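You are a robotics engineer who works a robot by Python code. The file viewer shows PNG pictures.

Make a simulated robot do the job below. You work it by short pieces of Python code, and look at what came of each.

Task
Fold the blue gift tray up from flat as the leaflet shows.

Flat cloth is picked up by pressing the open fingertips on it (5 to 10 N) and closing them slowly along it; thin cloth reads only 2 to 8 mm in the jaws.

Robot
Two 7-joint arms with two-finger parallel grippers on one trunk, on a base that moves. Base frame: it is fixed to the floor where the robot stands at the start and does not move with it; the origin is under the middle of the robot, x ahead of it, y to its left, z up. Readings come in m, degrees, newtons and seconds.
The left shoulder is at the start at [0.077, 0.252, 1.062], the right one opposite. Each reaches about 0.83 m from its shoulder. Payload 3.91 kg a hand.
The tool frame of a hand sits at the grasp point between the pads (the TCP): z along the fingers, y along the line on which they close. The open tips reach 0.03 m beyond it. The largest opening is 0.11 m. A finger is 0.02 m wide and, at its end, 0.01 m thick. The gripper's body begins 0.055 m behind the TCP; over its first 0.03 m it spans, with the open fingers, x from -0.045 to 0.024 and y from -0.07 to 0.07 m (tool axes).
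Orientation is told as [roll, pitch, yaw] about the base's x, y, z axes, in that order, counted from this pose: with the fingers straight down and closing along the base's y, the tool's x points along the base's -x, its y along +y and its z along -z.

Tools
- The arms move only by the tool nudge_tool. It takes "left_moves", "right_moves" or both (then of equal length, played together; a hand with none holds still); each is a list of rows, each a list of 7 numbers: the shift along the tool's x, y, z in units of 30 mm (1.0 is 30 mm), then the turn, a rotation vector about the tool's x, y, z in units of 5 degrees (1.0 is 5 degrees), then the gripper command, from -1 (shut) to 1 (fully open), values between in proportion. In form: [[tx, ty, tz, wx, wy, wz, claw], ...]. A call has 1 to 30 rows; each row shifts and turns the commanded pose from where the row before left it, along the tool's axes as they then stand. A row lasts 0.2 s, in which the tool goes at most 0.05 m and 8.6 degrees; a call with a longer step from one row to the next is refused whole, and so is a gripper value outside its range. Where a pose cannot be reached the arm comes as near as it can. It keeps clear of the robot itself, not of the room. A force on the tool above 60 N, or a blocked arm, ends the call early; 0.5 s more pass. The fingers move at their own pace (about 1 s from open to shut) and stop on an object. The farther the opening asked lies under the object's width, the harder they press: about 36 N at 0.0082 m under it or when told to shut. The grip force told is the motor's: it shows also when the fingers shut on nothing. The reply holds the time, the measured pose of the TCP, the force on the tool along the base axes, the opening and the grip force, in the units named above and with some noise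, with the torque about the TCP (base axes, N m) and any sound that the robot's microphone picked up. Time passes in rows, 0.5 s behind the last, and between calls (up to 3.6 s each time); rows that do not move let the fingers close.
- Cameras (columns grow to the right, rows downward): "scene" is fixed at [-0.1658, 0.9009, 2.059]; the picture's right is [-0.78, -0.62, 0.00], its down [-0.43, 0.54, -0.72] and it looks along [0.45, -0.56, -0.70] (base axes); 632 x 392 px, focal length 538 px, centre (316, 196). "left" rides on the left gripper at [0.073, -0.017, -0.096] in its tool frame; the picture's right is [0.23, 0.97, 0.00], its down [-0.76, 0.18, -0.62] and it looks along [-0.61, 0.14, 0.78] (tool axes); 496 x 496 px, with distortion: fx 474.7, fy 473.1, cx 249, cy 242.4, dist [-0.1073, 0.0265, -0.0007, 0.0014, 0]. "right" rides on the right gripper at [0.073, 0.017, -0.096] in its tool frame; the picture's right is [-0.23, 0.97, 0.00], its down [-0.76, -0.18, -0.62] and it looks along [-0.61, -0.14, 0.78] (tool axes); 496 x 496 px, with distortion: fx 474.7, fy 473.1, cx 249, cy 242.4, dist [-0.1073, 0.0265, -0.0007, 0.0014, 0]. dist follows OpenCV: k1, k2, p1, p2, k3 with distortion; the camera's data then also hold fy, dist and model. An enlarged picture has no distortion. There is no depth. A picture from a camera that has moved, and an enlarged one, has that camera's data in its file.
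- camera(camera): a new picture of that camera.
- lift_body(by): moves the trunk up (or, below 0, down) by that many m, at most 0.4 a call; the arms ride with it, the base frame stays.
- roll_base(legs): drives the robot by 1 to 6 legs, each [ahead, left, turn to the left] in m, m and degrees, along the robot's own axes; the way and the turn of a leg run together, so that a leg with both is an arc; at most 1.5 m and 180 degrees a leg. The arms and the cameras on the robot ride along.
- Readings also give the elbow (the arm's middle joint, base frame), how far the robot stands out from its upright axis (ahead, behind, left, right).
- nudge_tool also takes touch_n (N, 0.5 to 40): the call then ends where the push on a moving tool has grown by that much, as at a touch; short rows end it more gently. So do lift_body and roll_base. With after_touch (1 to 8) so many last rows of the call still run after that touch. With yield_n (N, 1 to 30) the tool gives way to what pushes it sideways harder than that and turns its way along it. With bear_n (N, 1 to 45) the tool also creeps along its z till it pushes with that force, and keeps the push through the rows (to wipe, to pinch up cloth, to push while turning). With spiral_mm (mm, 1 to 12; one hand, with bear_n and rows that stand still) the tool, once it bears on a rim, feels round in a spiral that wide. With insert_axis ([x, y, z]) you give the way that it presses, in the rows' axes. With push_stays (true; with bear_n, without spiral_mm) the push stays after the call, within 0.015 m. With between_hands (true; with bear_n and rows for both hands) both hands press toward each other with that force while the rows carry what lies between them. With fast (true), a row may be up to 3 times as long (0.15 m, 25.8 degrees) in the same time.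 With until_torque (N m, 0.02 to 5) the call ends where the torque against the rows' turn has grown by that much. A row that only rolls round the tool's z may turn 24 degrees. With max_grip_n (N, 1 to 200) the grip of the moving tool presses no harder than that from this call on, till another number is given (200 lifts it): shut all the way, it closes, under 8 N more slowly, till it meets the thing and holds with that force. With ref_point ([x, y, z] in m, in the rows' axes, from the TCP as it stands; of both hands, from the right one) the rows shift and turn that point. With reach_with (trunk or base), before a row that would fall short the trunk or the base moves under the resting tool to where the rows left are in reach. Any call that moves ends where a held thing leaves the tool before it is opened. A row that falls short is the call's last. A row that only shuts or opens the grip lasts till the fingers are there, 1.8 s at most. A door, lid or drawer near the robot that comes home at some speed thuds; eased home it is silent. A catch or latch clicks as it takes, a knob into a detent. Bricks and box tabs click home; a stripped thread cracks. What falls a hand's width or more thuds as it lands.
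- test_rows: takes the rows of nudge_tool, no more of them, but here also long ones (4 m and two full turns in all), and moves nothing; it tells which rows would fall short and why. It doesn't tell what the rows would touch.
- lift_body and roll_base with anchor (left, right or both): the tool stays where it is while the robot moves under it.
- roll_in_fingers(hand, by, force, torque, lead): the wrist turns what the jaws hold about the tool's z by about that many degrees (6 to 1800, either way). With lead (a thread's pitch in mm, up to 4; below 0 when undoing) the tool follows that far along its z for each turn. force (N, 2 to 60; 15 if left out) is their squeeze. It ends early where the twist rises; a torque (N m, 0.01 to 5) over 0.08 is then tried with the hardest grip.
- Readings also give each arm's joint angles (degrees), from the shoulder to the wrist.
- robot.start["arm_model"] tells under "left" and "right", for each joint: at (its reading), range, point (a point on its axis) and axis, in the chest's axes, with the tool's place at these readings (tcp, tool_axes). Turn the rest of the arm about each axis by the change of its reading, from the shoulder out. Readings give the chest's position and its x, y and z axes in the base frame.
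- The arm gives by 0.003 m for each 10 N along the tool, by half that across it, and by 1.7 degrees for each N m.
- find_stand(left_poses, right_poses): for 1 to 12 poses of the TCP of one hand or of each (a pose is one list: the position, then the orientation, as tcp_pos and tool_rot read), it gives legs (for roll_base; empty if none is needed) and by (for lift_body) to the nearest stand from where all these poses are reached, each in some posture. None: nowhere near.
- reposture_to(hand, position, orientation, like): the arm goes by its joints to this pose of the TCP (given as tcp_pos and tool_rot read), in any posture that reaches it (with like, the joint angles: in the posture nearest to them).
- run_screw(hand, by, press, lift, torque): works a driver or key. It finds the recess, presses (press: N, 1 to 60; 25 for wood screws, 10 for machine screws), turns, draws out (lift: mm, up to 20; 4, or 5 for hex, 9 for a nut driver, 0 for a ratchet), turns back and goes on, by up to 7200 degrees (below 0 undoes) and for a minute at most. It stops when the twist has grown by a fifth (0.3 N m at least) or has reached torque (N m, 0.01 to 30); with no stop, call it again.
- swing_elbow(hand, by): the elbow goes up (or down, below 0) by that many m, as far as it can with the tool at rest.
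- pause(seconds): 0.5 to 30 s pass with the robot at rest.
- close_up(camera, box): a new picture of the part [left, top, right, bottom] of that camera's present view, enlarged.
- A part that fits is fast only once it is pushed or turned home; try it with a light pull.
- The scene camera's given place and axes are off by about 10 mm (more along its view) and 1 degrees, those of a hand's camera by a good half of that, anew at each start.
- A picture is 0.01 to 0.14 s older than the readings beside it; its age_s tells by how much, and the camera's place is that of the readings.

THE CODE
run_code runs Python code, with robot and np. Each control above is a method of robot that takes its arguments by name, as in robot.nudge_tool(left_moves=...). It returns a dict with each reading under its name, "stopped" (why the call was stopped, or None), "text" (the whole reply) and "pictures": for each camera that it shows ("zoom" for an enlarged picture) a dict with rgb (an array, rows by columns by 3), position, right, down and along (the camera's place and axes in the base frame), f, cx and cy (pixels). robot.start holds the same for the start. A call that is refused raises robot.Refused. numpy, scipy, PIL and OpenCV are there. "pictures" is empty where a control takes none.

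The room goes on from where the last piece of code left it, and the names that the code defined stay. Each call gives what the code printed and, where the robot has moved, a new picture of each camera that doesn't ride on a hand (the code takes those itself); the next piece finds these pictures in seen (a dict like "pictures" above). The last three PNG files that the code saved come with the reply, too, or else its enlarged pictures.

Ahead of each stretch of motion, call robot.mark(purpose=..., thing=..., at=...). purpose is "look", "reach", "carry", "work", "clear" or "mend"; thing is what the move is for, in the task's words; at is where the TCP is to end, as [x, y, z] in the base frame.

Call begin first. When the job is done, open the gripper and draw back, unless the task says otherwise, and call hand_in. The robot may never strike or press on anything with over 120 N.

Request:
begin()

```text
The code runs in /workdir/runs/start0.
clock: 0.0
left_tcp_pos: [0.432, -0.0113, 1.0925]
left_tool_rot: [0.0, 0.0, 0.1]
left_contact_force: [-0.8, 0.7, 0.1]
left_torque: [-0.01, 0.02, -0.01]
left_opening: 0.1102
left_finger_force: 0.1
left_joint angles: [140.5, 8.8, -73.1, 90.3, -70.9, 108.7, -92.5]
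left_elbow: [0.3897, 0.2733, 1.1753]
right_tcp_pos: [0.2839, -0.3953, 1.1374]
right_tool_rot: [0.1, 0.0, -0.1]
right_contact_force: [-0.2, -0.5, 0.1]
right_torque: [-0.01, -0.04, -0.02]
right_opening: 0.1101
right_finger_force: 0.1
right_joint angles: [51.5, 110.5, 23.1, 121.5, 132.2, -112.4, 41.0]
right_elbow: [0.0645, -0.5608, 1.1912]
trunk travel left (down, up): [-0.325, 0.189]
robot x, y, heading: [-0.0008, -0.0017, 0.1]
stands out: [0.485, 0.311, 0.34, 0.638]
chest position: [0.0596, -0.0007, 1.0723]
chest axes: [[0.8457, 0.0, -0.5337], [0.0, 1.0, 0.0], [0.5337, 0.0, 0.8457]]
at 0 s; pictures: scene
```

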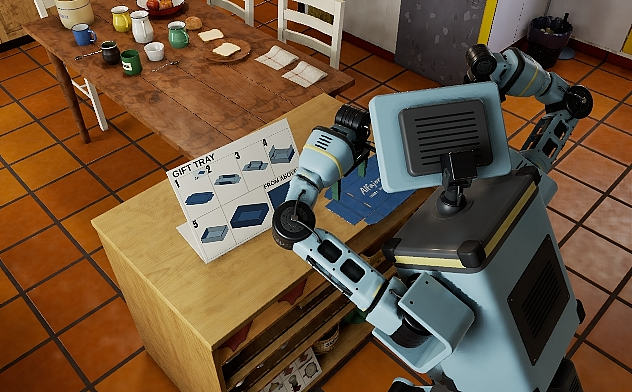

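```python
from PIL import Image
import json
print({k:(v if k!='pictures' else list(v.keys())) for k,v in robot.start.items()})
def save(p,name): Image.fromarray(p['rgb']).save(name)
r=robot.close_up(camera='scene',box=[160,110,320,270]); save(r['pictures']['zoom'],'leaf.png'); print(r['text'])
r=robot.camera(camera='left'); L0=r['pictures']['left']; save(L0,'l0.png'); print(r['text']); print({k:v for k,v in L0.items() if k!='rgb'})
r=robot.camera(camera='right'); R0=r['pictures']['right']; save(R0,'r0.png')
```

```text
{'stopped': None, 'text': 'clock: 0.0\nleft_tcp_pos: [0.432, -0.0113, 1.0925]\nleft_tool_rot: [0.0, 0.0, 0.1]\nleft_contact_force: [-0.8, 0.7, 0.1]\nleft_torque: [-0.01, 0.02, -0.01]\nleft_opening: 0.1102\nleft_finger_force: 0.1\nleft_joint angles: [140.5, 8.8, -73.1, 90.3, -70.9, 108.7, -92.5]\nleft_elbow: [0.3897, 0.2733, 1.1753]\nright_tcp_pos: [0.2839, -0.3953, 1.1374]\nright_tool_rot: [0.1, 0.0, -0.1]\nright_contact_force: [-0.2, -0.5, 0.1]\nright_torque: [-0.01, -0.04, -0.02]\nright_opening: 0.1101\nright_finger_force: 0.1\nright_joint angles: [51.5, 110.5, 23.1, 121.5, 132.2, -112.4, 41.0]\nright_elbow: [0.0645, -0.5608, 1.1912]\ntrunk travel left (down, up): [-0.325, 0.189]\nrobot x, y, heading: [-0.0008, -0.0017, 0.1]\nstands out: [0.485, 0.311, 0.34, 0.638]\nchest position: [0.0596, -0.0007, 1.0723]\nchest axes: [[0.8457, 0.0, -0.5337], [0.0, 1.0, 0.0], [0.5337, 0.0, 0.8457]]', 'clock': 0.0, 'left_tcp_pos': [0.432, -0.0113, 1.0925], 'left_tool_rot': [0.0, 0.0, 0.1], 'left_contact_force': [-0.8, 0.7, 0.1], 'left_torque': [-0.01, 0.02, -0.01], 'left_opening': 0.1102, 'left_finger_force': 0.1, 'left_joint angles': [140.5, 8.8, -73.1, 90.3, -70.9, 108.7, -92.5], 'left_elbow': [0.3897, 0.2733, 1.1753], 'right_tcp_pos': [0.2839, -0.3953, 1.1374], 'right_tool_rot':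 [0.1, 0.0, -0.1], 'right_contact_force': [-0.2, -0.5, 0.1], 'right_torque': [-0.01, -0.04, -0.02], 'right_opening': 0.1101, 'right_finger_force': 0.1, 'right_joint angles': [51.5, 110.5, 23.1, 121.5, 132.2, -112.4, 41.0], 'right_elbow': [0.0645, -0.5608, 1.1912], 'trunk travel left (down, up)': [-0.325, 0.189], 'robot x, y, heading': [-0.0008, -0.0017, 0.1], 'stands out': [0.485, 0.311, 0.34, 0.638], 'chest position': [0.0596, -0.0007, 1.0723], 'chest axes': [[0.8457, 0.0, -0.5337], [0.0, 1.0, 0.0], [0.5337, 0.0, 0.8457]], 'pictures': ['scene', 'right', 'left'], 'arm_model': {'left': {'at': [140.46, 8.76, -73.06, 90.27, -70.9, 108.71, -92.53], 'range': [[-66.0, 170.0], [-23.0, 147.0], [-147.0, 147.0], [2.0, 144.0], [-164.0, 164.0], [-115.0, 115.0], [-172.0, 172.0]], 'point': [[0.02, 0.182, 0.0], [0.02, 0.252, 0.0], [0.0828, 0.2672, 0.0761], [0.2254, 0.2743, 0.2626], [0.231, 0.1858, 0.3144], [0.2028, -0.0119, 0.3759], [0.2322, -0.0119, 0.3294]], 'axis': [[0.0, -1.0, 0.0], [-0.7712, 0.0, 0.6366], [-0.6291, -0.1523, -0.7622], [0.766, -0.288, -0.5747], [0.135, 0.9462, -0.2943], [0.8445, 0.0455, 0.5335], [-0.5341, 0.0001, 0.8454]], 'slides': [False, False, False, False, False, False, False], 'tcp': [0.3043, -0.0119, 0.2153], 'tool_axes': [[-0.8454, -0.0014, -0.5341], [-0.0011, 1.0, -0.0009], [0.5341, -0.0001, -0.8454]]}, 'right': {'at': [51.51, 110.53, 23.07, 121.51, 132.25, -112.38, 41.04], 'range': [[-66.0, 170.0], [-23.0, 147.0], [-147.0, 147.0], [2.0, 144.0], [-164.0, 164.0], [-115.0, 115.0], [-172.0, 172.0]], 'point': [[0.02, -0.182, 0.0], [0.02, -0.252, 0.0], [-0.0074, -0.3455, 0.0218], [-0.0628, -0.5595, 0.1011], [-0.0273, -0.5217, 0.1898], [0.0534, -0.395, 0.3349], [0.0828, -0.395, 0.2884]], 'axis': [[0.0, -1.0, 0.0], [-0.6223, 0.0, -0.7828], [-0.2746, -0.9365, 0.2183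], [-0.9183, 0.3227, 0.2294], [0.3867, 0.6066, 0.6946], [0.5545, -0.7548, 0.3504], [0.5341, -0.0001, -0.8454]], 'slides': [False, False, False, False, False, False, False], 'tcp': [0.1549, -0.395, 0.1743], 'tool_axes': [[-0.8454, 0.0008, -0.5341], [0.0008, 1.0, 0.0004], [0.5341, -0.0001, -0.8454]]}}}
2.45 times; it has an f, cx and cy of its own
taken
{'position': array([ 0.3593, -0.0296,  1.1875]), 'right': array([-2.297e-01,  9.732e-01, -2.000e-04]), 'down': array([0.7609, 0.1797, 0.6235]), 'along': array([ 0.6068,  0.1431, -0.7819]), 'f': 474.7, 'cx': 249.0, 'cy': 242.4, 'fy': 473.1, 'dist': array([-0.1073,  0.0265, -0.0007,  0.0014,  0.    ]), 'model': 'radial', 'age_s': 0.041}
at 0 s; pictures: leaf.png, l0.png, r0.png
```

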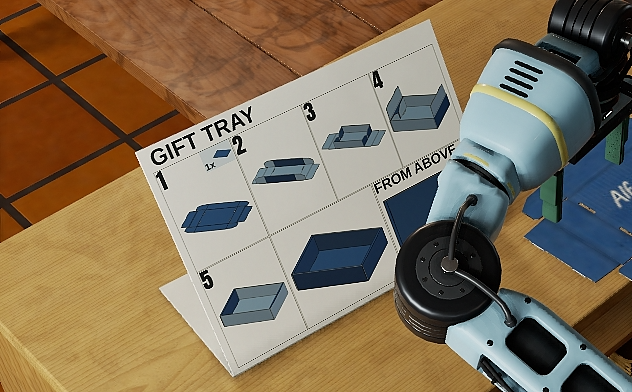

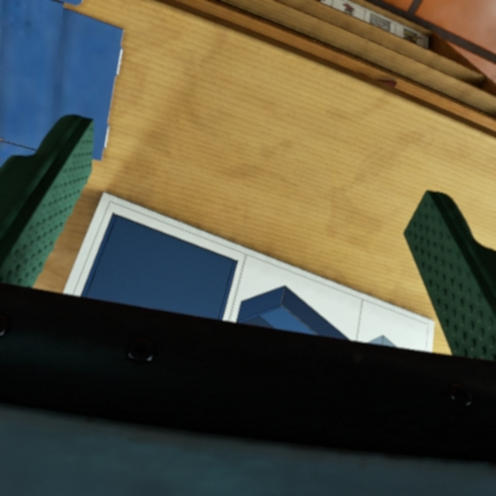

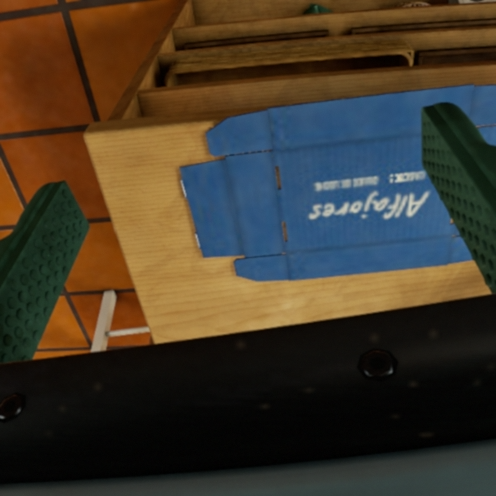

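```python
def zoom(cam,box,name):
    r=robot.close_up(camera=cam,box=box); p=r['pictures']['zoom']; save(p,name); print(r['text']); return p
zoom('scene',[190,135,250,185],'z1.png')
zoom('scene',[230,125,300,180],'z2.png')
zoom('scene',[185,185,290,260],'z3.png')
```

```text
7.84 times; it has an f, cx and cy of its own
7.13 times; it has an f, cx and cy of its own
5.23 times; it has an f, cx and cy of its own
at 0 s; pictures: z1.png, z2.png, z3.png
```

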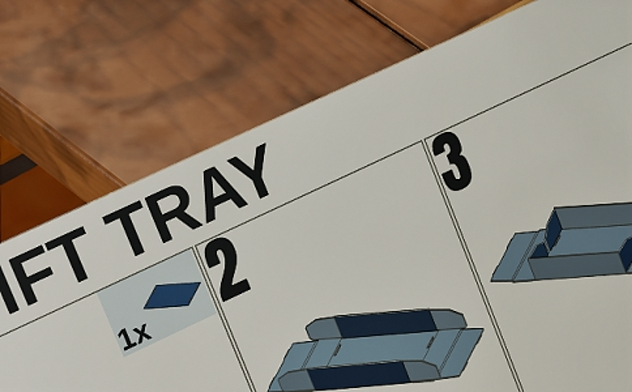

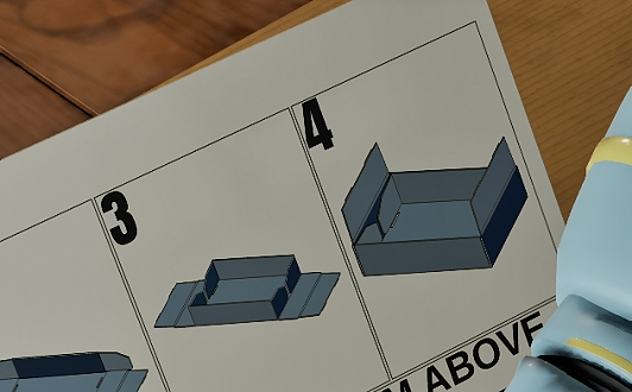

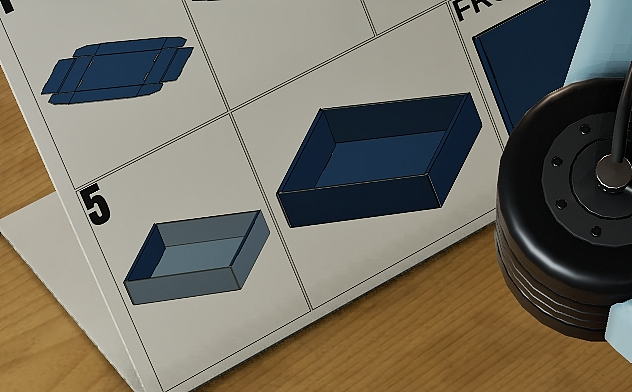

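```python
Z1=zoom('right',[165,85,345,290],'z1.png')
Z2=zoom('right',[316,70,496,280],'z2.png')
Z3=zoom('scene',[310,140,430,240],'z3.png')
print({k:v for k,v in R0.items() if k!='rgb'})
print({k:v for k,v in Z1.items() if k!='rgb'})
```

```text
2.38 times; it has an f, cx and cy of its own
2.27 times; it has an f, cx and cy of its own
3.92 times; it has an f, cx and cy of its own
{'position': array([ 0.2105, -0.3773,  1.2334]), 'right': array([ 2.290e-01,  9.735e-01, -4.000e-04]), 'down': array([ 0.7613, -0.1789,  0.6231]), 'along': array([ 0.6065, -0.1431, -0.7821]), 'f': 474.7, 'cx': 249.0, 'cy': 242.4, 'fy': 473.1, 'dist': array([-0.1073,  0.0265, -0.0007,  0.0014,  0.    ]), 'model': 'radial', 'age_s': 0.043}
{'position': array([ 0.2105, -0.3773,  1.2334]), 'right': array([ 2.290e-01,  9.735e-01, -4.000e-04]), 'down': array([ 0.7613, -0.1789,  0.6231]), 'along': array([ 0.6065, -0.1431, -0.7821]), 'f': 1130.0, 'cx': 233.7, 'cy': 381.5, 'age_s': 0.043}
at 0 s; pictures: z1.png, z2.png, z3.png
```

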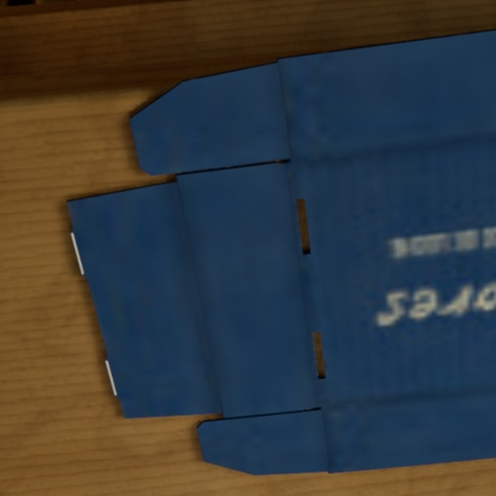

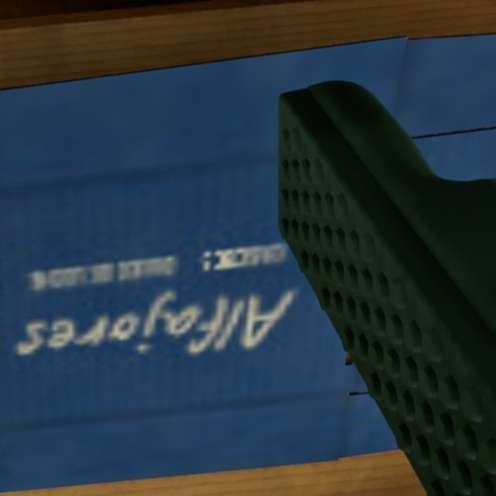

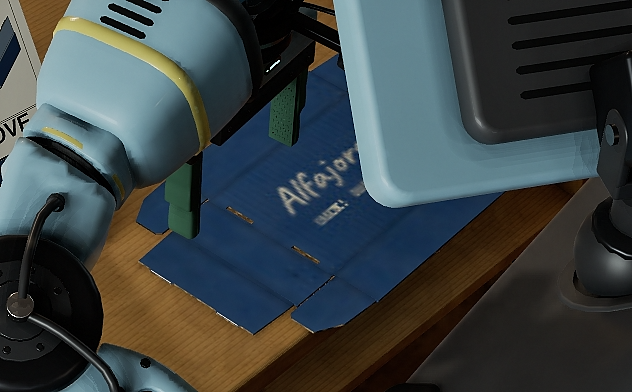

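```python
import cv2
from scipy.spatial.transform import Rotation as Rot
np.set_printoptions(precision=4,suppress=True,linewidth=160)
def ray(p,u,v):
    if 'dist' in p and p.get('dist') is not None:
        K=np.array([[p['f'],0,p['cx']],[0,p.get('fy',p['f']),p['cy']],[0,0,1]])
        x,y=cv2.undistortPoints(np.array([[[u,v]]],float),K,np.array(p['dist']))[0,0]
    else:
        x,y=(u-p['cx'])/p['f'],(v-p['cy'])/p['f']
    d=np.array(p['right'])*x+np.array(p['down'])*y+np.array(p['along'])
    return np.array(p['position']),d/np.linalg.norm(d)
def onz(p,u,v,z):
    o,d=ray(p,u,v); return o+d*(z-o[2])/d[2]
def tri(*obs):
    A=np.zeros((3,3));b=np.zeros(3);rs=[]
    for p,u,v in obs:
        o,d=ray(p,u,v);M=np.eye(3)-np.outer(d,d);A+=M;b+=M@o;rs.append((o,M))
    X=np.linalg.solve(A,b); return X,[float(np.linalg.norm(M@(X-o))) for o,M in rs]
def proj(p,X):
    X=np.atleast_2d(X)-np.array(p['position'])
    c=np.stack([X@p['right'],X@p['down'],X@p['along']],1)
    x,y=c[:,0]/c[:,2],c[:,1]/c[:,2]
    if 'dist' in p:
        k1,k2,p1,p2,k3=p['dist'];r2=x*x+y*y;s=1+k1*r2+k2*r2*r2
        x,y=x*s+2*p1*x*y+p2*(r2+2*x*x),y*s+p1*(r2+2*y*y)+2*p2*x*y
    return np.stack([p['f']*x+p['cx'],p.get('fy',p['f'])*y+p['cy']],1)
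ZL=zoom('left',[0,0,180,180],'z1.png')
ZS=zoom('scene',[320,180,400,230],'z2.png')
ZR=zoom('right',[420,70,496,146],'z3.png')
```

```text
2.55 times; it has an f, cx and cy of its own
7.84 times; it has an f, cx and cy of its own
5.97 times; it has an f, cx and cy of its own
at 0 s; pictures: z1.png, z2.png, z3.png
```

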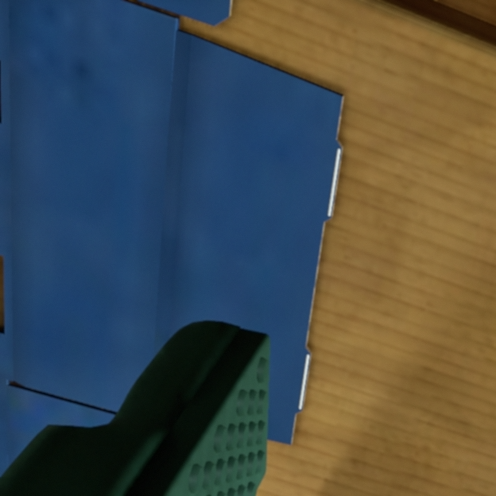

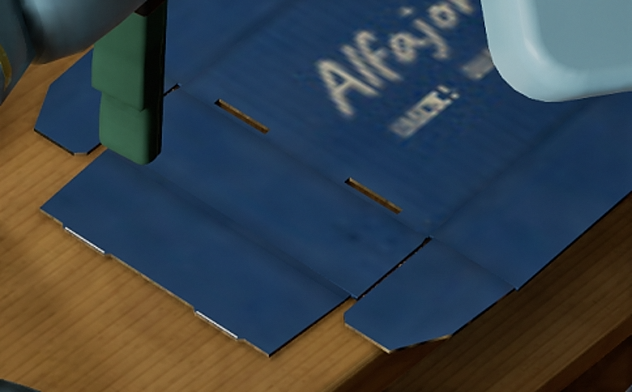

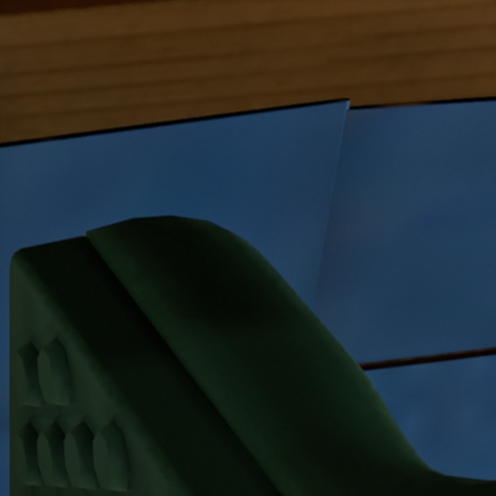

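```python
print(tri((ZL,344,95),(ZS,269,355)))
print(tri((ZL,293,443),(ZS,40,209)))
print(tri((ZL,179,30),(ZS,349,297)))
print(tri((ZR,348,100),(ZS,515,289)))
print(tri((ZL,9,383),(ZS,178,86)))
for z in [0.84,0.85,0.86,0.87]:
    print(z)
    for n,(p,u,v) in dict(Rin_near=(Z1,67,201),Rin_far=(Z1,124,417),Rbase_near=(Z1,289,161),Rbase_far=(Z1,321,408),Rwall_near=(Z1,279,59),Rwall_far=(Z1,329,472),Lwall_near=(ZR,348,100),Lin_near=(ZL,344,95),Lin_far=(ZL,293,443),Lbase_far=(ZL,9,383),Lbase_far_R=(Z2,350,393)).items():
        print('  ',n,onz(p,u,v,z))
```

```text
(array([ 0.4829, -0.1094,  0.7696]), [0.00017128304351265075, 0.00017128304351272868])
(array([ 0.6145, -0.121 ,  0.7661]), [0.002084138975190833, 0.0020841389751907265])
(array([ 0.4779, -0.1623,  0.764 ]), [0.0010692583887346513, 0.0010692583887345541])
(array([ 0.4192, -0.1971,  0.7785]), [0.0007890268561011096, 0.0007890268561010604])
(array([ 0.6232, -0.2337,  0.7502]), [0.0018403158180325136, 0.0018403158180326474])
0.84
   Rin_near [ 0.4118 -0.4925  0.84  ]
   Rin_far [ 0.5243 -0.5028  0.84  ]
   Rbase_near [ 0.4147 -0.4037  0.84  ]
   Rbase_far [ 0.5396 -0.4142  0.84  ]
   Rwall_near [ 0.3738 -0.399   0.84  ]
   Rwall_far [ 0.5795 -0.4178  0.84  ]
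   Lwall_near [ 0.3902 -0.2216  0.84  ]
   Lin_near [ 0.4619 -0.096   0.84  ]
   Lin_far [ 0.5718 -0.1052  0.84  ]
   Lbase_far [ 0.5708 -0.1922  0.84  ]
   Lbase_far_R [ 0.5567 -0.236   0.84  ]
0.85
   Rin_near [ 0.4067 -0.4896  0.85  ]
   Rin_far [ 0.5163 -0.4996  0.85  ]
   Rbase_near [ 0.4095 -0.403   0.85  ]
   Rbase_far [ 0.5312 -0.4133  0.85  ]
   Rwall_near [ 0.3696 -0.3985  0.85  ]
   Rwall_far [ 0.5701 -0.4167  0.85  ]
   Lwall_near [ 0.3856 -0.2256  0.85  ]
   Lin_near [ 0.459  -0.0941  0.85  ]
   Lin_far [ 0.5657 -0.103   0.85  ]
   Lbase_far [ 0.5647 -0.1875  0.85  ]
   Lbase_far_R [ 0.5479 -0.2396  0.85  ]
0.86
   Rin_near [ 0.4016 -0.4866  0.86  ]
   Rin_far [ 0.5083 -0.4964  0.86  ]
   Rbase_near [ 0.4043 -0.4023  0.86  ]
   Rbase_far [ 0.5229 -0.4124  0.86  ]
   Rwall_near [ 0.3655 -0.3979  0.86  ]
   Rwall_far [ 0.5607 -0.4157  0.86  ]
   Lwall_near [ 0.3811 -0.2295  0.86  ]
   Lin_near [ 0.456  -0.0922  0.86  ]
   Lin_far [ 0.5595 -0.1009  0.86  ]
   Lbase_far [ 0.5586 -0.1829  0.86  ]
   Lbase_far_R [ 0.5391 -0.2432  0.86  ]
0.87
   Rin_near [ 0.3965 -0.4837  0.87  ]
   Rin_far [ 0.5004 -0.4932  0.87  ]
   Rbase_near [ 0.3992 -0.4016  0.87  ]
   Rbase_far [ 0.5145 -0.4114  0.87  ]
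   Rwall_near [ 0.3613 -0.3974  0.87  ]
   Rwall_far [ 0.5513 -0.4147  0.87  ]
   Lwall_near [ 0.3765 -0.2335  0.87  ]
   Lin_near [ 0.453  -0.0903  0.87  ]
   Lin_far [ 0.5534 -0.0987  0.87  ]
   Lbase_far [ 0.5525 -0.1782  0.87  ]
   Lbase_far_R [ 0.5303 -0.2467  0.87  ]
at 0 s; pictures: none, as the robot has not moved
```

```python
print(tri((ZL,9,383),(Z2,350,393)))
pts=dict(Rin_near=(Z1,67,201),Rin_far=(Z1,124,417),Rmid_near=(Z1,177,181),Rmid_far=(Z1,222,415),Rbase_near=(Z1,289,161),Rbase_far=(Z1,321,408),Rwall_near=(Z1,279,59),Rwall_far=(Z1,329,472),Lwall_near=(ZR,348,100),Lwall_far=(Z2,338,459),Lin_near=(ZL,344,95),Lin_far=(ZL,293,443),Lmid_near=(ZL,179,30),Lbase_far=(ZL,9,383),Lbase_far_R=(Z2,350,393))
for z in [0.76,0.77,0.78]:
    print(z)
    for n,(p,u,v) in pts.items():
        print('  ',n,onz(p,u,v,z))
def ortho(p,z,x0=0.35,x1=0.75,y0=-0.6,y1=0.0,s=1500):
    H=int((x1-x0)*s);W=int((y1-y0)*s)
    xs=x1-(np.arange(H)+.5)/s; ys=y1-(np.arange(W)+.5)/s
    X,Y=np.meshgrid(xs,ys,indexing='ij')
    uv=proj(p,np.stack([X.ravel(),Y.ravel(),np.full(X.size,z)],1)).reshape(H,W,2).astype(np.float32)
    im=cv2.remap(p['rgb'],uv[...,0],uv[...,1],cv2.INTER_CUBIC)
    return im
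def grid(im,x0=0.35,x1=0.75,y0=-0.6,y1=0.0,s=1500,st=0.05):
    im=im.copy()
    for x in np.arange(np.ceil(x0/st)*st,x1,st):
        r=int((x1-x)*s); cv2.line(im,(0,r),(im.shape[1],r),(255,255,0),1); cv2.putText(im,'%.2f'%x,(2,r-2),0,0.4,(255,255,255),1)
    for y in np.arange(np.ceil(y0/st)*st,y1,st):
        c=int((y1-y)*s); cv2.line(im,(c,0),(c,im.shape[0]),(255,255,0),1); cv2.putText(im,'%.2f'%y,(c+2,12),0,0.4,(255,255,255),1)
    return im
Image.fromarray(grid(ortho(R0,0.77,y0=-0.65),y0=-0.65)).save('o1.png')
Image.fromarray(grid(ortho(L0,0.77,y0=-0.35,y1=0.3),y0=-0.35,y1=0.3)).save('o2.png')
S0=robot.start['pictures']['scene'] if isinstance(robot.start['pictures'],dict) else None
SZ=robot.close_up(camera='scene',box=[80,80,450,310])['pictures']['zoom']
Image.fromarray(grid(ortho(SZ,0.77,x0=0.3,x1=1.05,y0=-0.7,y1=0.6,s=800),x0=0.3,x1=1.05,y0=-0.7,y1=0.6,s=800,st=0.1)).save('o3.png')
```

```text
(array([ 0.603 , -0.217 ,  0.7872]), [0.00013700114217838033, 0.00013700114217849276])
0.76
   Rin_near [ 0.4527 -0.5159  0.76  ]
   Rin_far [ 0.5881 -0.5283  0.76  ]
   Rmid_near [ 0.4544 -0.4623  0.76  ]
   Rmid_far [ 0.599  -0.4755  0.76  ]
   Rbase_near [ 0.4563 -0.409   0.76  ]
   Rbase_far [ 0.6065 -0.4218  0.76  ]
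   Rwall_near [ 0.407  -0.4034  0.76  ]
   Rwall_far [ 0.6545 -0.426   0.76  ]
   Lwall_near [ 0.4267 -0.1899  0.76  ]
   Lwall_far [ 0.6761 -0.2123  0.76  ]
   Lin_near [ 0.4855 -0.1113  0.76  ]
   Lin_far [ 0.6207 -0.1226  0.76  ]
   Lmid_near [ 0.478 -0.164  0.76 ]
   Lbase_far [ 0.6194 -0.2297  0.76  ]
   Lbase_far_R [ 0.6272 -0.2072  0.76  ]
0.77
   Rin_near [ 0.4476 -0.513   0.77  ]
   Rin_far [ 0.5801 -0.5251  0.77  ]
   Rmid_near [ 0.4493 -0.4605  0.77  ]
   Rmid_far [ 0.5908 -0.4735  0.77  ]
   Rbase_near [ 0.4511 -0.4083  0.77  ]
   Rbase_far [ 0.5981 -0.4208  0.77  ]
   Rwall_near [ 0.4028 -0.4029  0.77  ]
   Rwall_far [ 0.6451 -0.425   0.77  ]
   Lwall_near [ 0.4222 -0.1939  0.77  ]
   Lwall_far [ 0.6663 -0.2158  0.77  ]
   Lin_near [ 0.4826 -0.1094  0.77  ]
   Lin_far [ 0.6146 -0.1205  0.77  ]
   Lmid_near [ 0.4752 -0.1608  0.77  ]
   Lbase_far [ 0.6134 -0.225   0.77  ]
   Lbase_far_R [ 0.6184 -0.2108  0.77  ]
0.78
   Rin_near [ 0.4425 -0.5101  0.78  ]
   Rin_far [ 0.5721 -0.5219  0.78  ]
   Rmid_near [ 0.4441 -0.4587  0.78  ]
   Rmid_far [ 0.5826 -0.4714  0.78  ]
   Rbase_near [ 0.4459 -0.4077  0.78  ]
   Rbase_far [ 0.5898 -0.4199  0.78  ]
   Rwall_near [ 0.3987 -0.4023  0.78  ]
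   Rwall_far [ 0.6358 -0.4239  0.78  ]
   Lwall_near [ 0.4176 -0.1979  0.78  ]
   Lwall_far [ 0.6564 -0.2193  0.78  ]
   Lin_near [ 0.4796 -0.1075  0.78  ]
   Lin_far [ 0.6085 -0.1183  0.78  ]
   Lmid_near [ 0.4724 -0.1577  0.78  ]
   Lbase_far [ 0.6073 -0.2203  0.78  ]
   Lbase_far_R [ 0.6096 -0.2144  0.78  ]
at 0 s; pictures: o1.png, o2.png, o3.png
```

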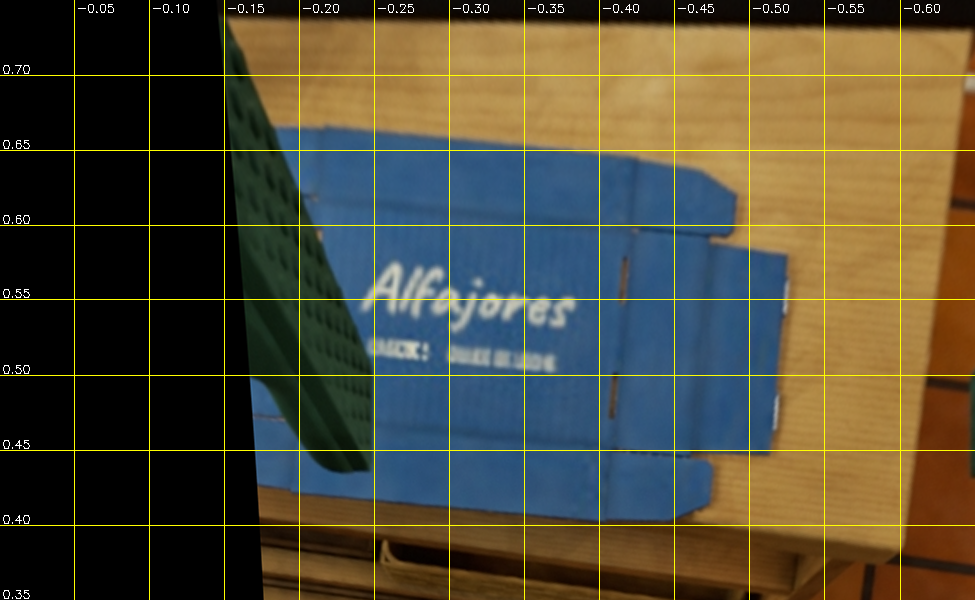

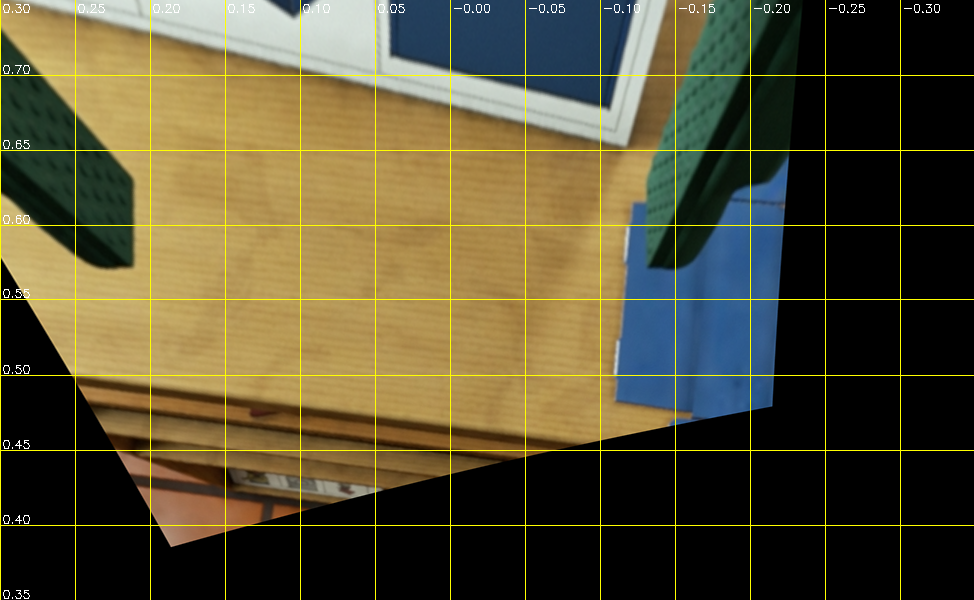

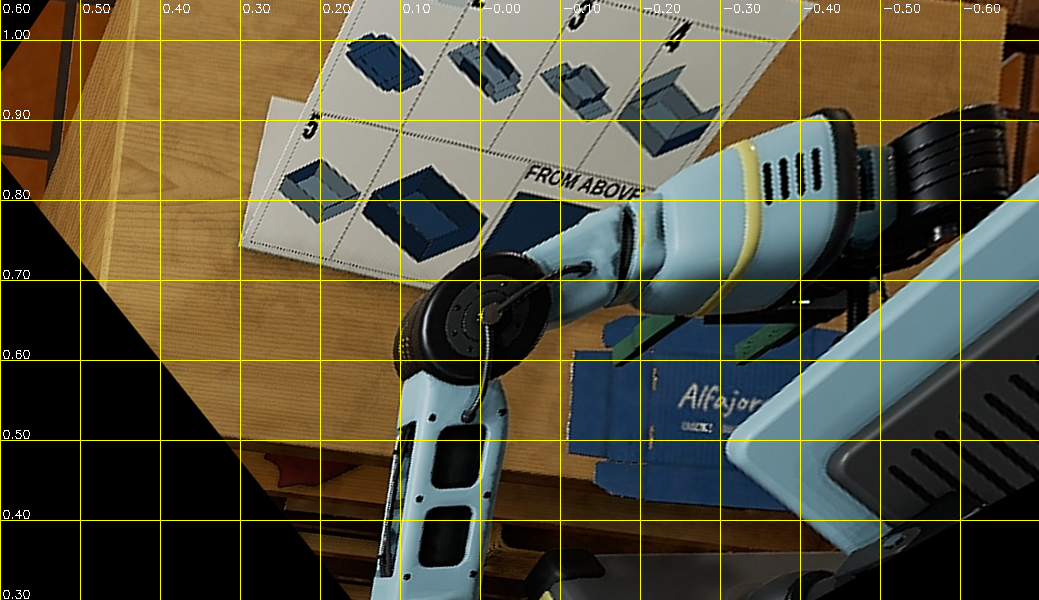

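```python
A=zoom('right',[0,160,110,290],'z1.png')
B=zoom('scene',[322,160,392,205],'z2.png')
C=zoom('right',[70,70,290,200],'z3.png')
```

```text
3.68 times; it has an f, cx and cy of its own
8.71 times; it has an f, cx and cy of its own
2.19 times; it has an f, cx and cy of its own
at 0 s; pictures: z1.png, z2.png, z3.png
```

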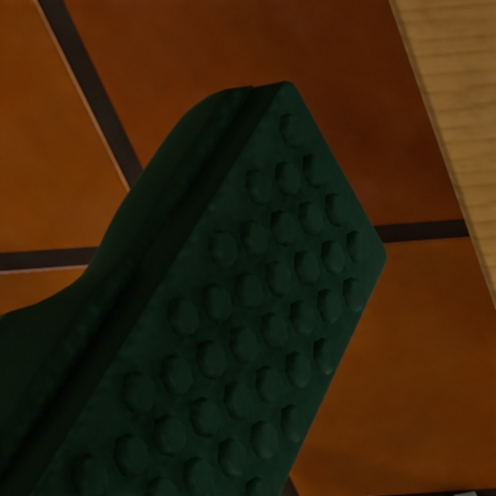

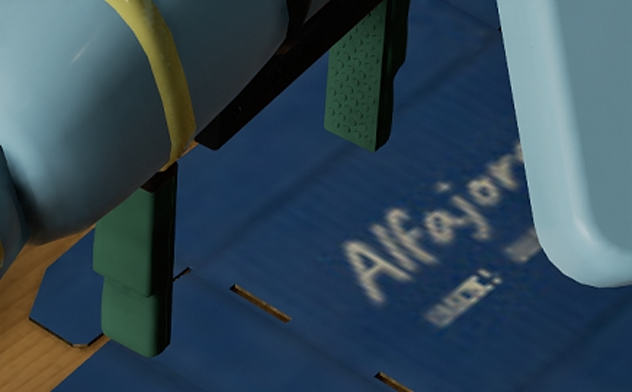

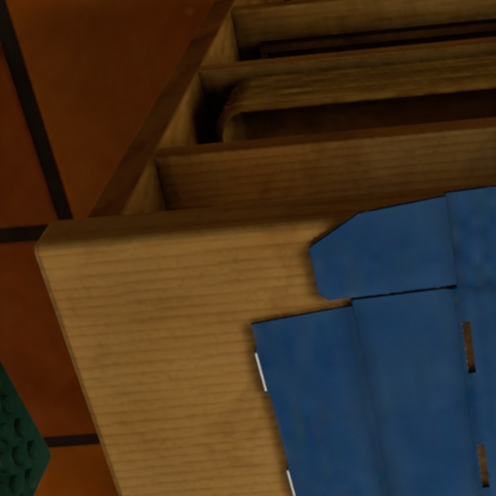

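```python
R00=np.diag([-1.,1,-1])
def Rm(rpy): return Rot.from_euler('xyz',rpy,degrees=True).as_matrix()@R00
def rpy(R): return Rot.from_matrix(R@R00.T).as_euler('xyz',degrees=True)
ST={'r':robot.start}
def show(r,hands=('left','right')):
    ST['r']=r
    print('t',r['clock'],'stopped:',r['stopped'])
    for h in hands:
        print(' ',h,r[h+'_tcp_pos'],r[h+'_tool_rot'],'F',r[h+'_contact_force'],'T',r[h+'_torque'],'op',r[h+'_opening'],r[h+'_finger_force'],'q',r[h+'_joint angles'])
    extra=[l for l in r['text'].split('\n') if not any(l.startswith(k) for k in ['clock','left_','right_','trunk travel','robot x','stands out','chest'])]
    if extra: print('  >>',extra)
robot.mark(purpose='reach',thing='blue gift tray',at=[0.456,-0.319,1.092])
r=robot.roll_base(legs=[[0.027,-0.268,-5.3]])
print(r['text']); ST['r']=r
L1=robot.camera(camera='left')['pictures']['left']; save(L1,'l.png')
R1=robot.camera(camera='right')['pictures']['right']; save(R1,'r.png')
```

```text
clock: 3.2
left_tcp_pos: [0.4424, -0.3178, 1.093]
left_tool_rot: [0.0, -0.1, -5.3]
left_contact_force: [-0.2, 0.3, -0.6]
left_torque: [0.03, -0.03, 0.0]
left_opening: 0.1102
left_finger_force: 0.0
left_joint angles: [140.5, 8.8, -73.1, 90.3, -70.9, 108.7, -92.5]
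left_elbow: [0.4265, -0.0291, 1.1748]
right_tcp_pos: [0.26, -0.6848, 1.1368]
right_tool_rot: [0.0, 0.0, -5.3]
right_contact_force: [0.4, -0.1, -0.2]
right_torque: [-0.02, -0.03, 0.0]
right_opening: 0.1101
right_finger_force: 0.0
right_joint angles: [51.5, 110.5, 23.1, 121.5, 132.3, -112.4, 41.0]
right_elbow: [0.0221, -0.8277, 1.1887]
trunk travel left (down, up): [-0.325, 0.189]
robot x, y, heading: [0.0146, -0.2636, -5.4]
stands out: [0.485, 0.311, 0.339, 0.638]
chest position: [0.0731, -0.2712, 1.0717]
chest axes: [[0.842, -0.0787, -0.5336], [0.0932, 0.9956, 0.0003], [0.5313, -0.05, 0.8457]]
at 3 s; pictures: scene, l.png, r.png
```

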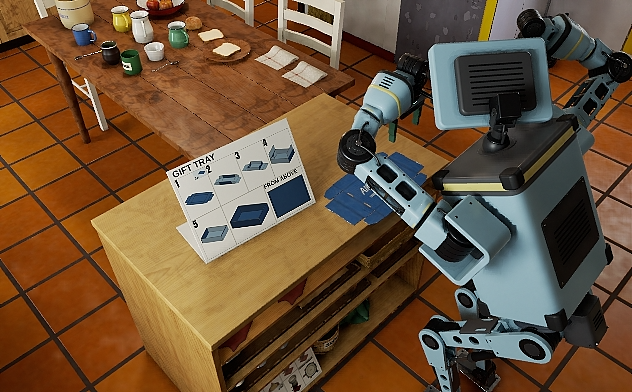

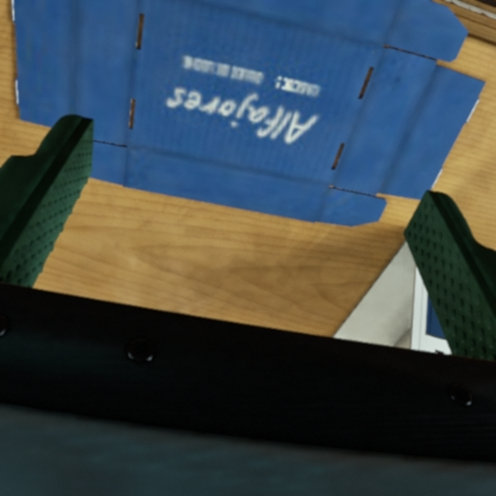

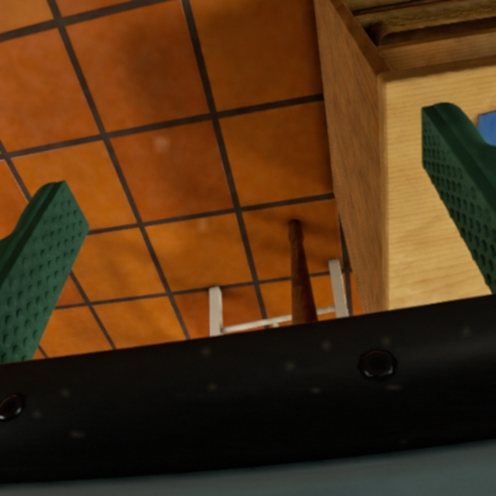

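```python
LA=zoom('left',[310,0,496,186],'z1.png')
LB=zoom('left',[290,110,430,250],'z2.png')
LC=zoom('left',[0,0,200,200],'z3.png')
```

```text
2.49 times; it has an f, cx and cy of its own
3.45 times; it has an f, cx and cy of its own
2.31 times; it has an f, cx and cy of its own
at 3 s; pictures: z1.png, z2.png, z3.png
```

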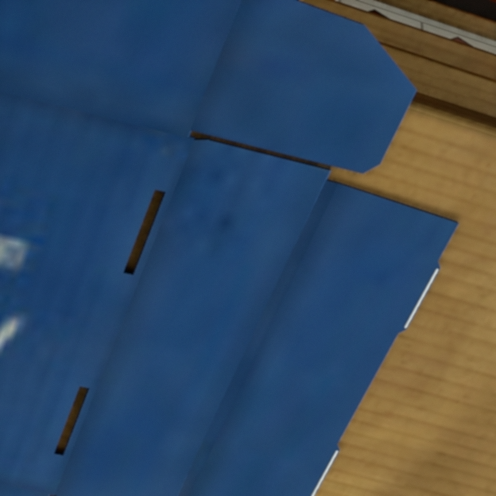

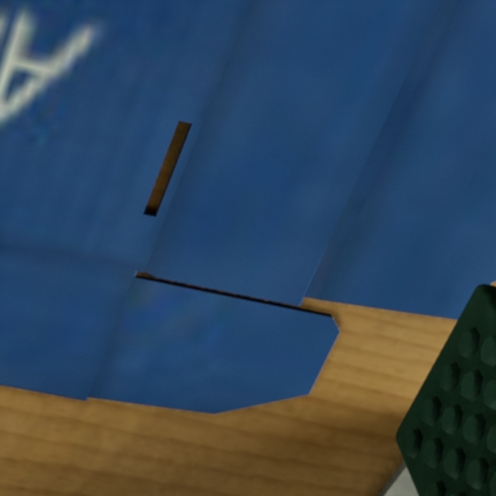

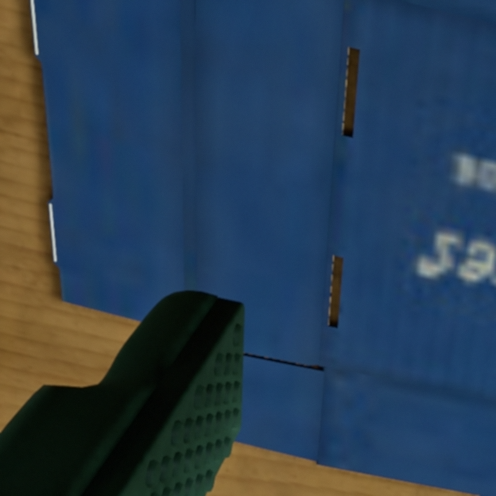

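```python
print(tri((ZL,344,95),(LA,458,222)))
print(tri((ZL,9,383),(LB,136,274)))
print(tri((ZL,179,30),(LA,329,180)))
print(tri((Z1,329,472),(LC,317,463)))
print(tri((Z1,124,417),(LC,62,300)))
P2=dict(Lin_near=(LA,458,222),Lmid_near=(LA,329,180),Lbase_near=(LA,191,133),Lbase_far=(LB,136,274),Lwall_far=(LB,87,400),Rwall_far=(LC,317,463),Rbase_far=(LC,324,369),Rin_far=(LC,62,300),
 earLn_tip1=(LA,416,92),earLn_tip2=(LA,381,164),earLn_top=(LA,365,26),earLf_tip1=(LB,311,394),earLf_tip2=(LB,340,331),earLf_top=(LB,216,413),
 sLn_a=(LA,155,190),sLn_b=(LA,165,192),sLn_c=(LA,124,272),sLn_d=(LA,133,274),sLf_a=(LB,179,122),sLf_b=(LB,191,123),sLf_c=(LB,144,214),sLf_d=(LB,156,215),
 sRn_a=(LC,348,47),sRn_b=(LC,360,49),sRn_c=(LC,343,135),sRn_d=(LC,353,137),sRf_a=(LC,333,255),sRf_d=(LC,338,327),tabL1=(LA,438,269),tabL2=(LA,406,328))
z=0.772
W2={n:onz(p,u,v,z) for n,(p,u,v) in P2.items()}
e=W2['Lwall_far']-W2['Rwall_far']; print('yaw',np.degrees(np.arctan2(-e[0],e[1])),np.linalg.norm(e))
va=e/np.linalg.norm(e); ud=np.array([va[1],-va[0],0])
c=(W2['Lbase_near']+W2['Rbase_far'])/2; print(c)
for n,w in W2.items(): print(n,w,'d %.4f a %.4f'%((w-c)@ud,(w-c)@va))
```

```text
(array([ 0.4778, -0.1059,  0.7881]), [0.000600468900705695, 0.0006004689007058397])
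(array([ 0.6033, -0.2169,  0.7876]), [0.0005539361092069843, 0.0005539361092067492])
(array([ 0.4705, -0.1549,  0.7889]), [0.0004813681561535546, 0.00048136815615366495])
(array([ 0.6427, -0.4238,  0.7717]), [0.0011877560278116966, 0.0011877560278115912])
(array([ 0.5817, -0.5251,  0.7669]), [0.00111834254730408, 0.0011183425473039466])
yaw -5.197063056132562 0.20701313127285723
[ 0.5309 -0.309   0.772 ]
Lin_near [ 0.4829 -0.0968  0.772 ] d -0.0670 a 0.2070
Lmid_near [ 0.4753 -0.1475  0.772 ] d -0.0700 a 0.1558
Lbase_near [ 0.4669 -0.1995  0.772 ] d -0.0736 a 0.1032
Lbase_far [ 0.6131 -0.2124  0.772 ] d 0.0731 a 0.1037
Lwall_far [ 0.6605 -0.2164  0.772 ] d 0.1207 a 0.1039
Rwall_far [ 0.6417 -0.4226  0.772 ] d 0.1207 a -0.1031
Rbase_far [ 0.5948 -0.4184  0.772 ] d 0.0736 a -0.1032
Rin_far [ 0.5784 -0.5216  0.772 ] d 0.0666 a -0.2074
earLn_tip1 [ 0.4442 -0.1301  0.772 ] d -0.1025 a 0.1703
earLn_tip2 [ 0.4677 -0.1319  0.772 ] d -0.0789 a 0.1706
earLn_top [ 0.4278 -0.1548  0.772 ] d -0.1166 a 0.1442
earLf_tip1 [ 0.6486 -0.1472  0.772 ] d 0.1026 a 0.1718
earLf_tip2 [ 0.6244 -0.1458  0.772 ] d 0.0784 a 0.1710
earLf_top [ 0.6599 -0.1748  0.772 ] d 0.1163 a 0.1454
sLn_a [ 0.4868 -0.2059  0.772 ] d -0.0532 a 0.0986
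sLn_b [ 0.487  -0.2023  0.772 ] d -0.0534 a 0.1023
sLn_c [ 0.5166 -0.2084  0.772 ] d -0.0233 a 0.0989
sLn_d [ 0.5168 -0.2049  0.772 ] d -0.0234 a 0.1024
sLf_a [ 0.5632 -0.2125  0.772 ] d 0.0234 a 0.0991
sLf_b [ 0.563  -0.2091  0.772 ] d 0.0230 a 0.1024
sLf_c [ 0.593 -0.215  0.772] d 0.0533 a 0.0993
sLf_d [ 0.5928 -0.2114  0.772 ] d 0.0529 a 0.1027
sRn_a [ 0.4691 -0.4073  0.772 ] d -0.0526 a -0.1035
sRn_b [ 0.4692 -0.4031  0.772 ] d -0.0529 a -0.0994
sRn_c [ 0.499  -0.4094  0.772 ] d -0.0227 a -0.1029
sRn_d [ 0.4992 -0.4058  0.772 ] d -0.0228 a -0.0992
sRf_a [ 0.5449 -0.4138  0.772 ] d 0.0235 a -0.1031
sRf_d [ 0.575  -0.4123  0.772 ] d 0.0534 a -0.0989
tabL1 [ 0.4999 -0.0962  0.772 ] d -0.0501 a 0.2091
tabL2 [ 0.523 -0.098  0.772] d -0.0270 a 0.2094
at 3 s; pictures: none, as the robot has not moved
```

```python
BOX={'c':np.array([0.529,-0.311,0.775]),'yaw':-5.25}
def BR(): return Rot.from_euler('z',BOX['yaw'],degrees=True).as_matrix()
def Wp(d,a,h): return BOX['c']+BR()@np.array([d,a,h],float)     # box frame: d away, a left, h up
def Bp(p): return BR().T@(np.array(p)-BOX['c'])
def WR(yaw=0,rd=0,ra=0):
    # hand yaw in the box frame, then leaned about d (rd>0: hand leans to the right) and about a (ra>0: hand leans away)
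    return BR()@Rot.from_euler('y',ra,degrees=True).as_matrix()@Rot.from_euler('x',rd,degrees=True).as_matrix()@Rm([0,0,yaw])
def meas(h):
    r=ST['r']; return np.array(r[h+'_tcp_pos']),Rm(r[h+'_tool_rot'])
CMD={}
GR={'left':0.11,'right':0.11}
def sync(h): CMD[h]=meas(h)
sync('left');sync('right')
def claw(op): return float(np.clip(op/0.055-1,-1,1))
def torows(h,seq,start=None):
    p,R=start or CMD[h]; rows=[]
    for (p2,R2,op) in seq:
        t=R.T@(p2-p)/0.03; w=np.degrees(Rot.from_matrix(R.T@R2).as_rotvec())/5
        rows.append([*map(float,t),*map(float,w),claw(op)]); p,R=p2,R2
    return rows
from scipy.interpolate import PchipInterpolator, CubicSpline
from scipy.spatial.transform import Slerp
def path(h,wps,n=None,v=0.035,w=6.5,start=None,op0=None,ease=True):
    # flowing path through waypoints (p,R,opening)
    p0,R0_=start or CMD[h]
    P=[p0]+[x[0] for x in wps]; Rs=[R0_]+[x[1] for x in wps]; O=[GR[h] if op0 is None else op0]+[x[2] for x in wps]
    seg=[max(np.linalg.norm(P[i+1]-P[i])/v,np.degrees(Rot.from_matrix(Rs[i].T@Rs[i+1]).magnitude())/w,1e-3) for i in range(len(wps))]
    s=np.r_[0,np.cumsum(seg)]
    if n is None: n=max(1,int(np.ceil(s[-1]*(1.2 if ease else 1))))
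    u=np.arange(1,n+1)/n
    if ease: u=0.6*u+0.4*(3*u*u-2*u**3)
    u=np.minimum(u*s[-1],s[-1])
    fp=PchipInterpolator(s,np.array(P)); fr=Slerp(s,Rot.from_matrix(np.array(Rs)))
    return [(fp(x),fr(x).as_matrix(),float(np.interp(x,s,O))) for x in u]
def go(left=None,right=None,test=False,quiet=False,**kw):
    a={}
    if left is not None and right is not None:
        n=max(len(left),len(right)); left=left+[left[-1]]*(n-len(left)); right=right+[right[-1]]*(n-len(right))
    if left is not None: a['left_moves']=torows('left',left)
    if right is not None: a['right_moves']=torows('right',right)
    if test:
        r=robot.test_rows(**a); print(r['text']); return r
    r=robot.nudge_tool(**a,**kw); ST['r']=r
    for h,s in (('left',left),('right',right)):
        if s is None: continue
        GR[h]=s[-1][2]
        if r['stopped'] or 'bear_n' in kw or 'yield_n' in kw: sync(h)
        else: CMD[h]=(s[-1][0],s[-1][1])
    if not quiet: show(r,[h for h,s in (('left',left),('right',right)) if s is not None])
    return r
def tcp_for(pt,R,off): return np.array(pt)-R@np.array(off,float)   # tool-frame point off is put at pt
RL=WR(0,rd=-20); 
pL=tcp_for(Wp(0,0.06,0.035),RL,[0,0.01,0.03])
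RR=WR(90,ra=-4)
print(RL,RR,rpy(RL),rpy(RR))
pR=tcp_for(Wp(-0.128,-0.05,0.05),RR,[0,0.03,0.03])
print(pL,pR)
sL=path('left',[(pL,RL,0.0)],n=18)
sR=path('right',[(pR+np.array([-0.05,-0.1,0.12]),WR(55,ra=-2),0.075),(pR,RR,0.06)],n=18)
go(sL,sR,test=True)
```

```text
[[-0.9958  0.086  -0.0313]
 [ 0.0915  0.9358 -0.3406]
 [ 0.     -0.342  -0.9397]] [[-0.0915 -0.9934  0.0695]
 [-0.9958  0.0913 -0.0064]
 [-0.     -0.0698 -0.9976]] [-20.     0.    -5.25] [-4.    0.   84.75]
[ 0.5346 -0.2504  0.8416] [ 0.4247 -0.3516  0.857 ]
right hand would fall short: row 14, 15, 16, 17, 18 (row 14: joint 2 at its end (1 is at the shoulder); short by 0.013 m and 3.0 degrees; the last pose is in reach with the trunk moved by 0.05 m; with reach_with the robot looks for a place from which the rows are in reach)
at 3 s; pictures: scene
```

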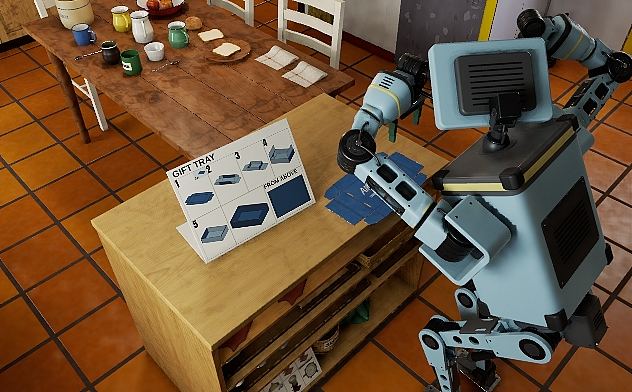

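```python
AM=robot.start['arm_model']
def chest():
    r=ST['r']; return np.array(r['chest position']),np.array(r['chest axes']).T
def fk(h,q,ch=None,allp=False):
    m=AM[h]; cp,cR=ch or chest()
    R=np.eye(3); t=np.zeros(3); pts=[]; axs=[]
    for i in range(7):
        a=np.array(m['axis'][i]);a=a/np.linalg.norm(a);p=np.array(m['point'][i])
        pts.append(cp+cR@(R@p+t)); axs.append(cR@R@a)
        Ri=Rot.from_rotvec(a*np.radians(q[i]-m['at'][i])).as_matrix()
        t=t+R@(p-Ri@p); R=R@Ri
    P=cp+cR@(R@np.array(m['tcp'])+t); Q=cR@R@np.array(m['tool_axes']).T
    return (P,Q,np.array(pts),np.array(axs)) if allp else (P,Q)
for h in ('left','right'):
    P,Q=fk(h,ST['r'][h+'_joint angles']); print(P,rpy(Q))
from scipy.optimize import least_squares
def ik(h,p,R,q0,ch=None,reg=0.002):
    rg=np.array(AM[h]['range']); q0=np.clip(q0,rg[:,0]+.5,rg[:,1]-.5)
    def f(q):
        P,Q=fk(h,q,ch); return np.r_[(P-p)*1000,np.degrees(Rot.from_matrix(Q@R.T).as_rotvec())*3,reg*(q-q0)*10]
    s=least_squares(f,q0,bounds=(rg[:,0],rg[:,1])); return s.x,np.linalg.norm(s.fun[:6])
q=np.array(ST['r']['right_joint angles'])
for p,R,o in sR:
    q,e=ik('right',p,R,q); print(q.round(0),round(e,2),fk('right',q,allp=True)[2][3])
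q=np.array(ST['r']['left_joint angles'])
for p,R,o in sL:
    q,e=ik('left',p,R,q)
print(q.round(0),round(e,2),fk('left',q,allp=True)[2][3])
```

```text
[ 0.4427 -0.3175  1.0915] [ 0.0341 -0.0749 -5.2151]
[ 0.2592 -0.6853  1.1364] [ 0.0645 -0.0077 -5.3255]
[  48.  113.   25.  123.  133. -108.   39.] 0.0 [ 0.027  -0.8233  1.2033]
[  44.  115.   27.  125.  134. -103.   37.] 0.0 [ 0.0346 -0.8174  1.2169]
[ 39. 118.  29. 127. 134. -98.  35.] 0.0 [ 0.0455 -0.8099  1.2321]
[ 34. 121.  32. 129. 134. -92.  32.] 0.0 [ 0.0602 -0.8004  1.248 ]
[ 29. 125.  35. 130. 134. -87.  30.] 0.0 [ 0.0788 -0.789   1.2636]
[ 23. 129.  38. 131. 134. -81.  27.] 0.0 [ 0.1011 -0.7756  1.2777]
[ 18. 133.  41. 132. 133. -76.  25.] 0.0 [ 0.1264 -0.7603  1.2891]
[ 13. 137.  43. 132. 131. -71.  23.] 0.0 [ 0.1535 -0.7434  1.2971]
[  8. 142.  45. 131. 130. -67.  20.] 0.0 [ 0.1812 -0.7253  1.3013]
[  3. 146.  47. 131. 127. -63.  18.] 0.0 [ 0.2084 -0.7066  1.3018]
[ -6. 147.  53. 129. 122. -64.  19.] 0.0 [ 0.2437 -0.702   1.281 ]
[-17. 147.  63. 128. 114. -69.  20.] 0.01 [ 0.282  -0.7035  1.2422]
[-31. 147.  74. 126. 105. -77.  21.] 0.02 [ 0.3183 -0.7049  1.1848]
[-49. 147.  90. 125.  95. -89.  19.] 5.06 [ 0.3429 -0.7063  1.104 ]
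[-53. 147.  90. 125.  91. -86.  13.] 14.74 [ 0.3449 -0.7065  1.0869]
[-56. 147.  90. 124.  88. -84.   8.] 23.14 [ 0.3459 -0.7066  1.0713]
[-58. 147.  90. 124.  85. -83.   4.] 30.23 [ 0.346  -0.7066  1.0574]
[-61. 147.  90. 123.  82. -81.   0.] 36.03 [ 0.3456 -0.7065  1.0456]
[ 109.   31.  -80.  100.  -92.   76. -114.] 0.0 [0.4194 0.0974 0.9998]
at 3 s; pictures: none, as the robot has not moved
```

```python
rng=np.random.default_rng(0)
rg=np.array(AM['right']['range'])
sols=[]
for i in range(60):
    q0=rng.uniform(rg[:,0],rg[:,1])
    q,e=ik('right',pR,RR,q0,reg=0.0005)
    if e<0.5:
        mar=np.minimum(q-rg[:,0],rg[:,1]-q).min()
        sols.append((mar,q,fk('right',q,allp=True)[2][3]))
for m,q,el in sorted(sols,key=lambda x:-x[0])[:20]: print(round(m),q.round(0),el)
```

```text
27 [ 141.   19. -112.  117.   95.  -69.    4.] [ 0.3671 -0.6367  1.1528]
22 [117.  23. -87. 117.  82. -93.   3.] [ 0.3719 -0.6562  1.0332]
18 [ 152.   14. -123.  117.  103.  -56.    2.] [ 0.3544 -0.6067  1.2087]
2 [  97.   19.  -66.  117.   69. -113.   -2.] [ 0.3552 -0.6314  0.932 ]
0 [  95.   18.  -65.  117.   68. -115.   -3.] [ 0.353  -0.6276  0.9242]
0 [  95.   18.  -65.  117.   68. -115.   -3.] [ 0.353  -0.6276  0.9242]
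0 [  95.   18.  -65.  117.   68. -115.   -3.] [ 0.353  -0.6276  0.9242]
0 [ 170.   -3. -143.  117.  -50.   32.  165.] [ 0.3091 -0.5097  1.2902]
0 [ 170.   -3. -143.  117.  -50.   32.  165.] [ 0.3091 -0.5097  1.2902]
0 [  95.   18.  -65.  117.   68. -115.   -3.] [ 0.353  -0.6276  0.9242]
0 [ 170.   -3. -143.  117.  -50.   32.  165.] [ 0.3091 -0.5097  1.2902]
0 [  95.   18.  -65.  117.   68. -115.   -3.] [ 0.353  -0.6276  0.9242]
0 [  95.   18.  -65.  117.   68. -115.   -3.] [ 0.353  -0.6276  0.9242]
at 3 s; pictures: none, as the robot has not moved
```

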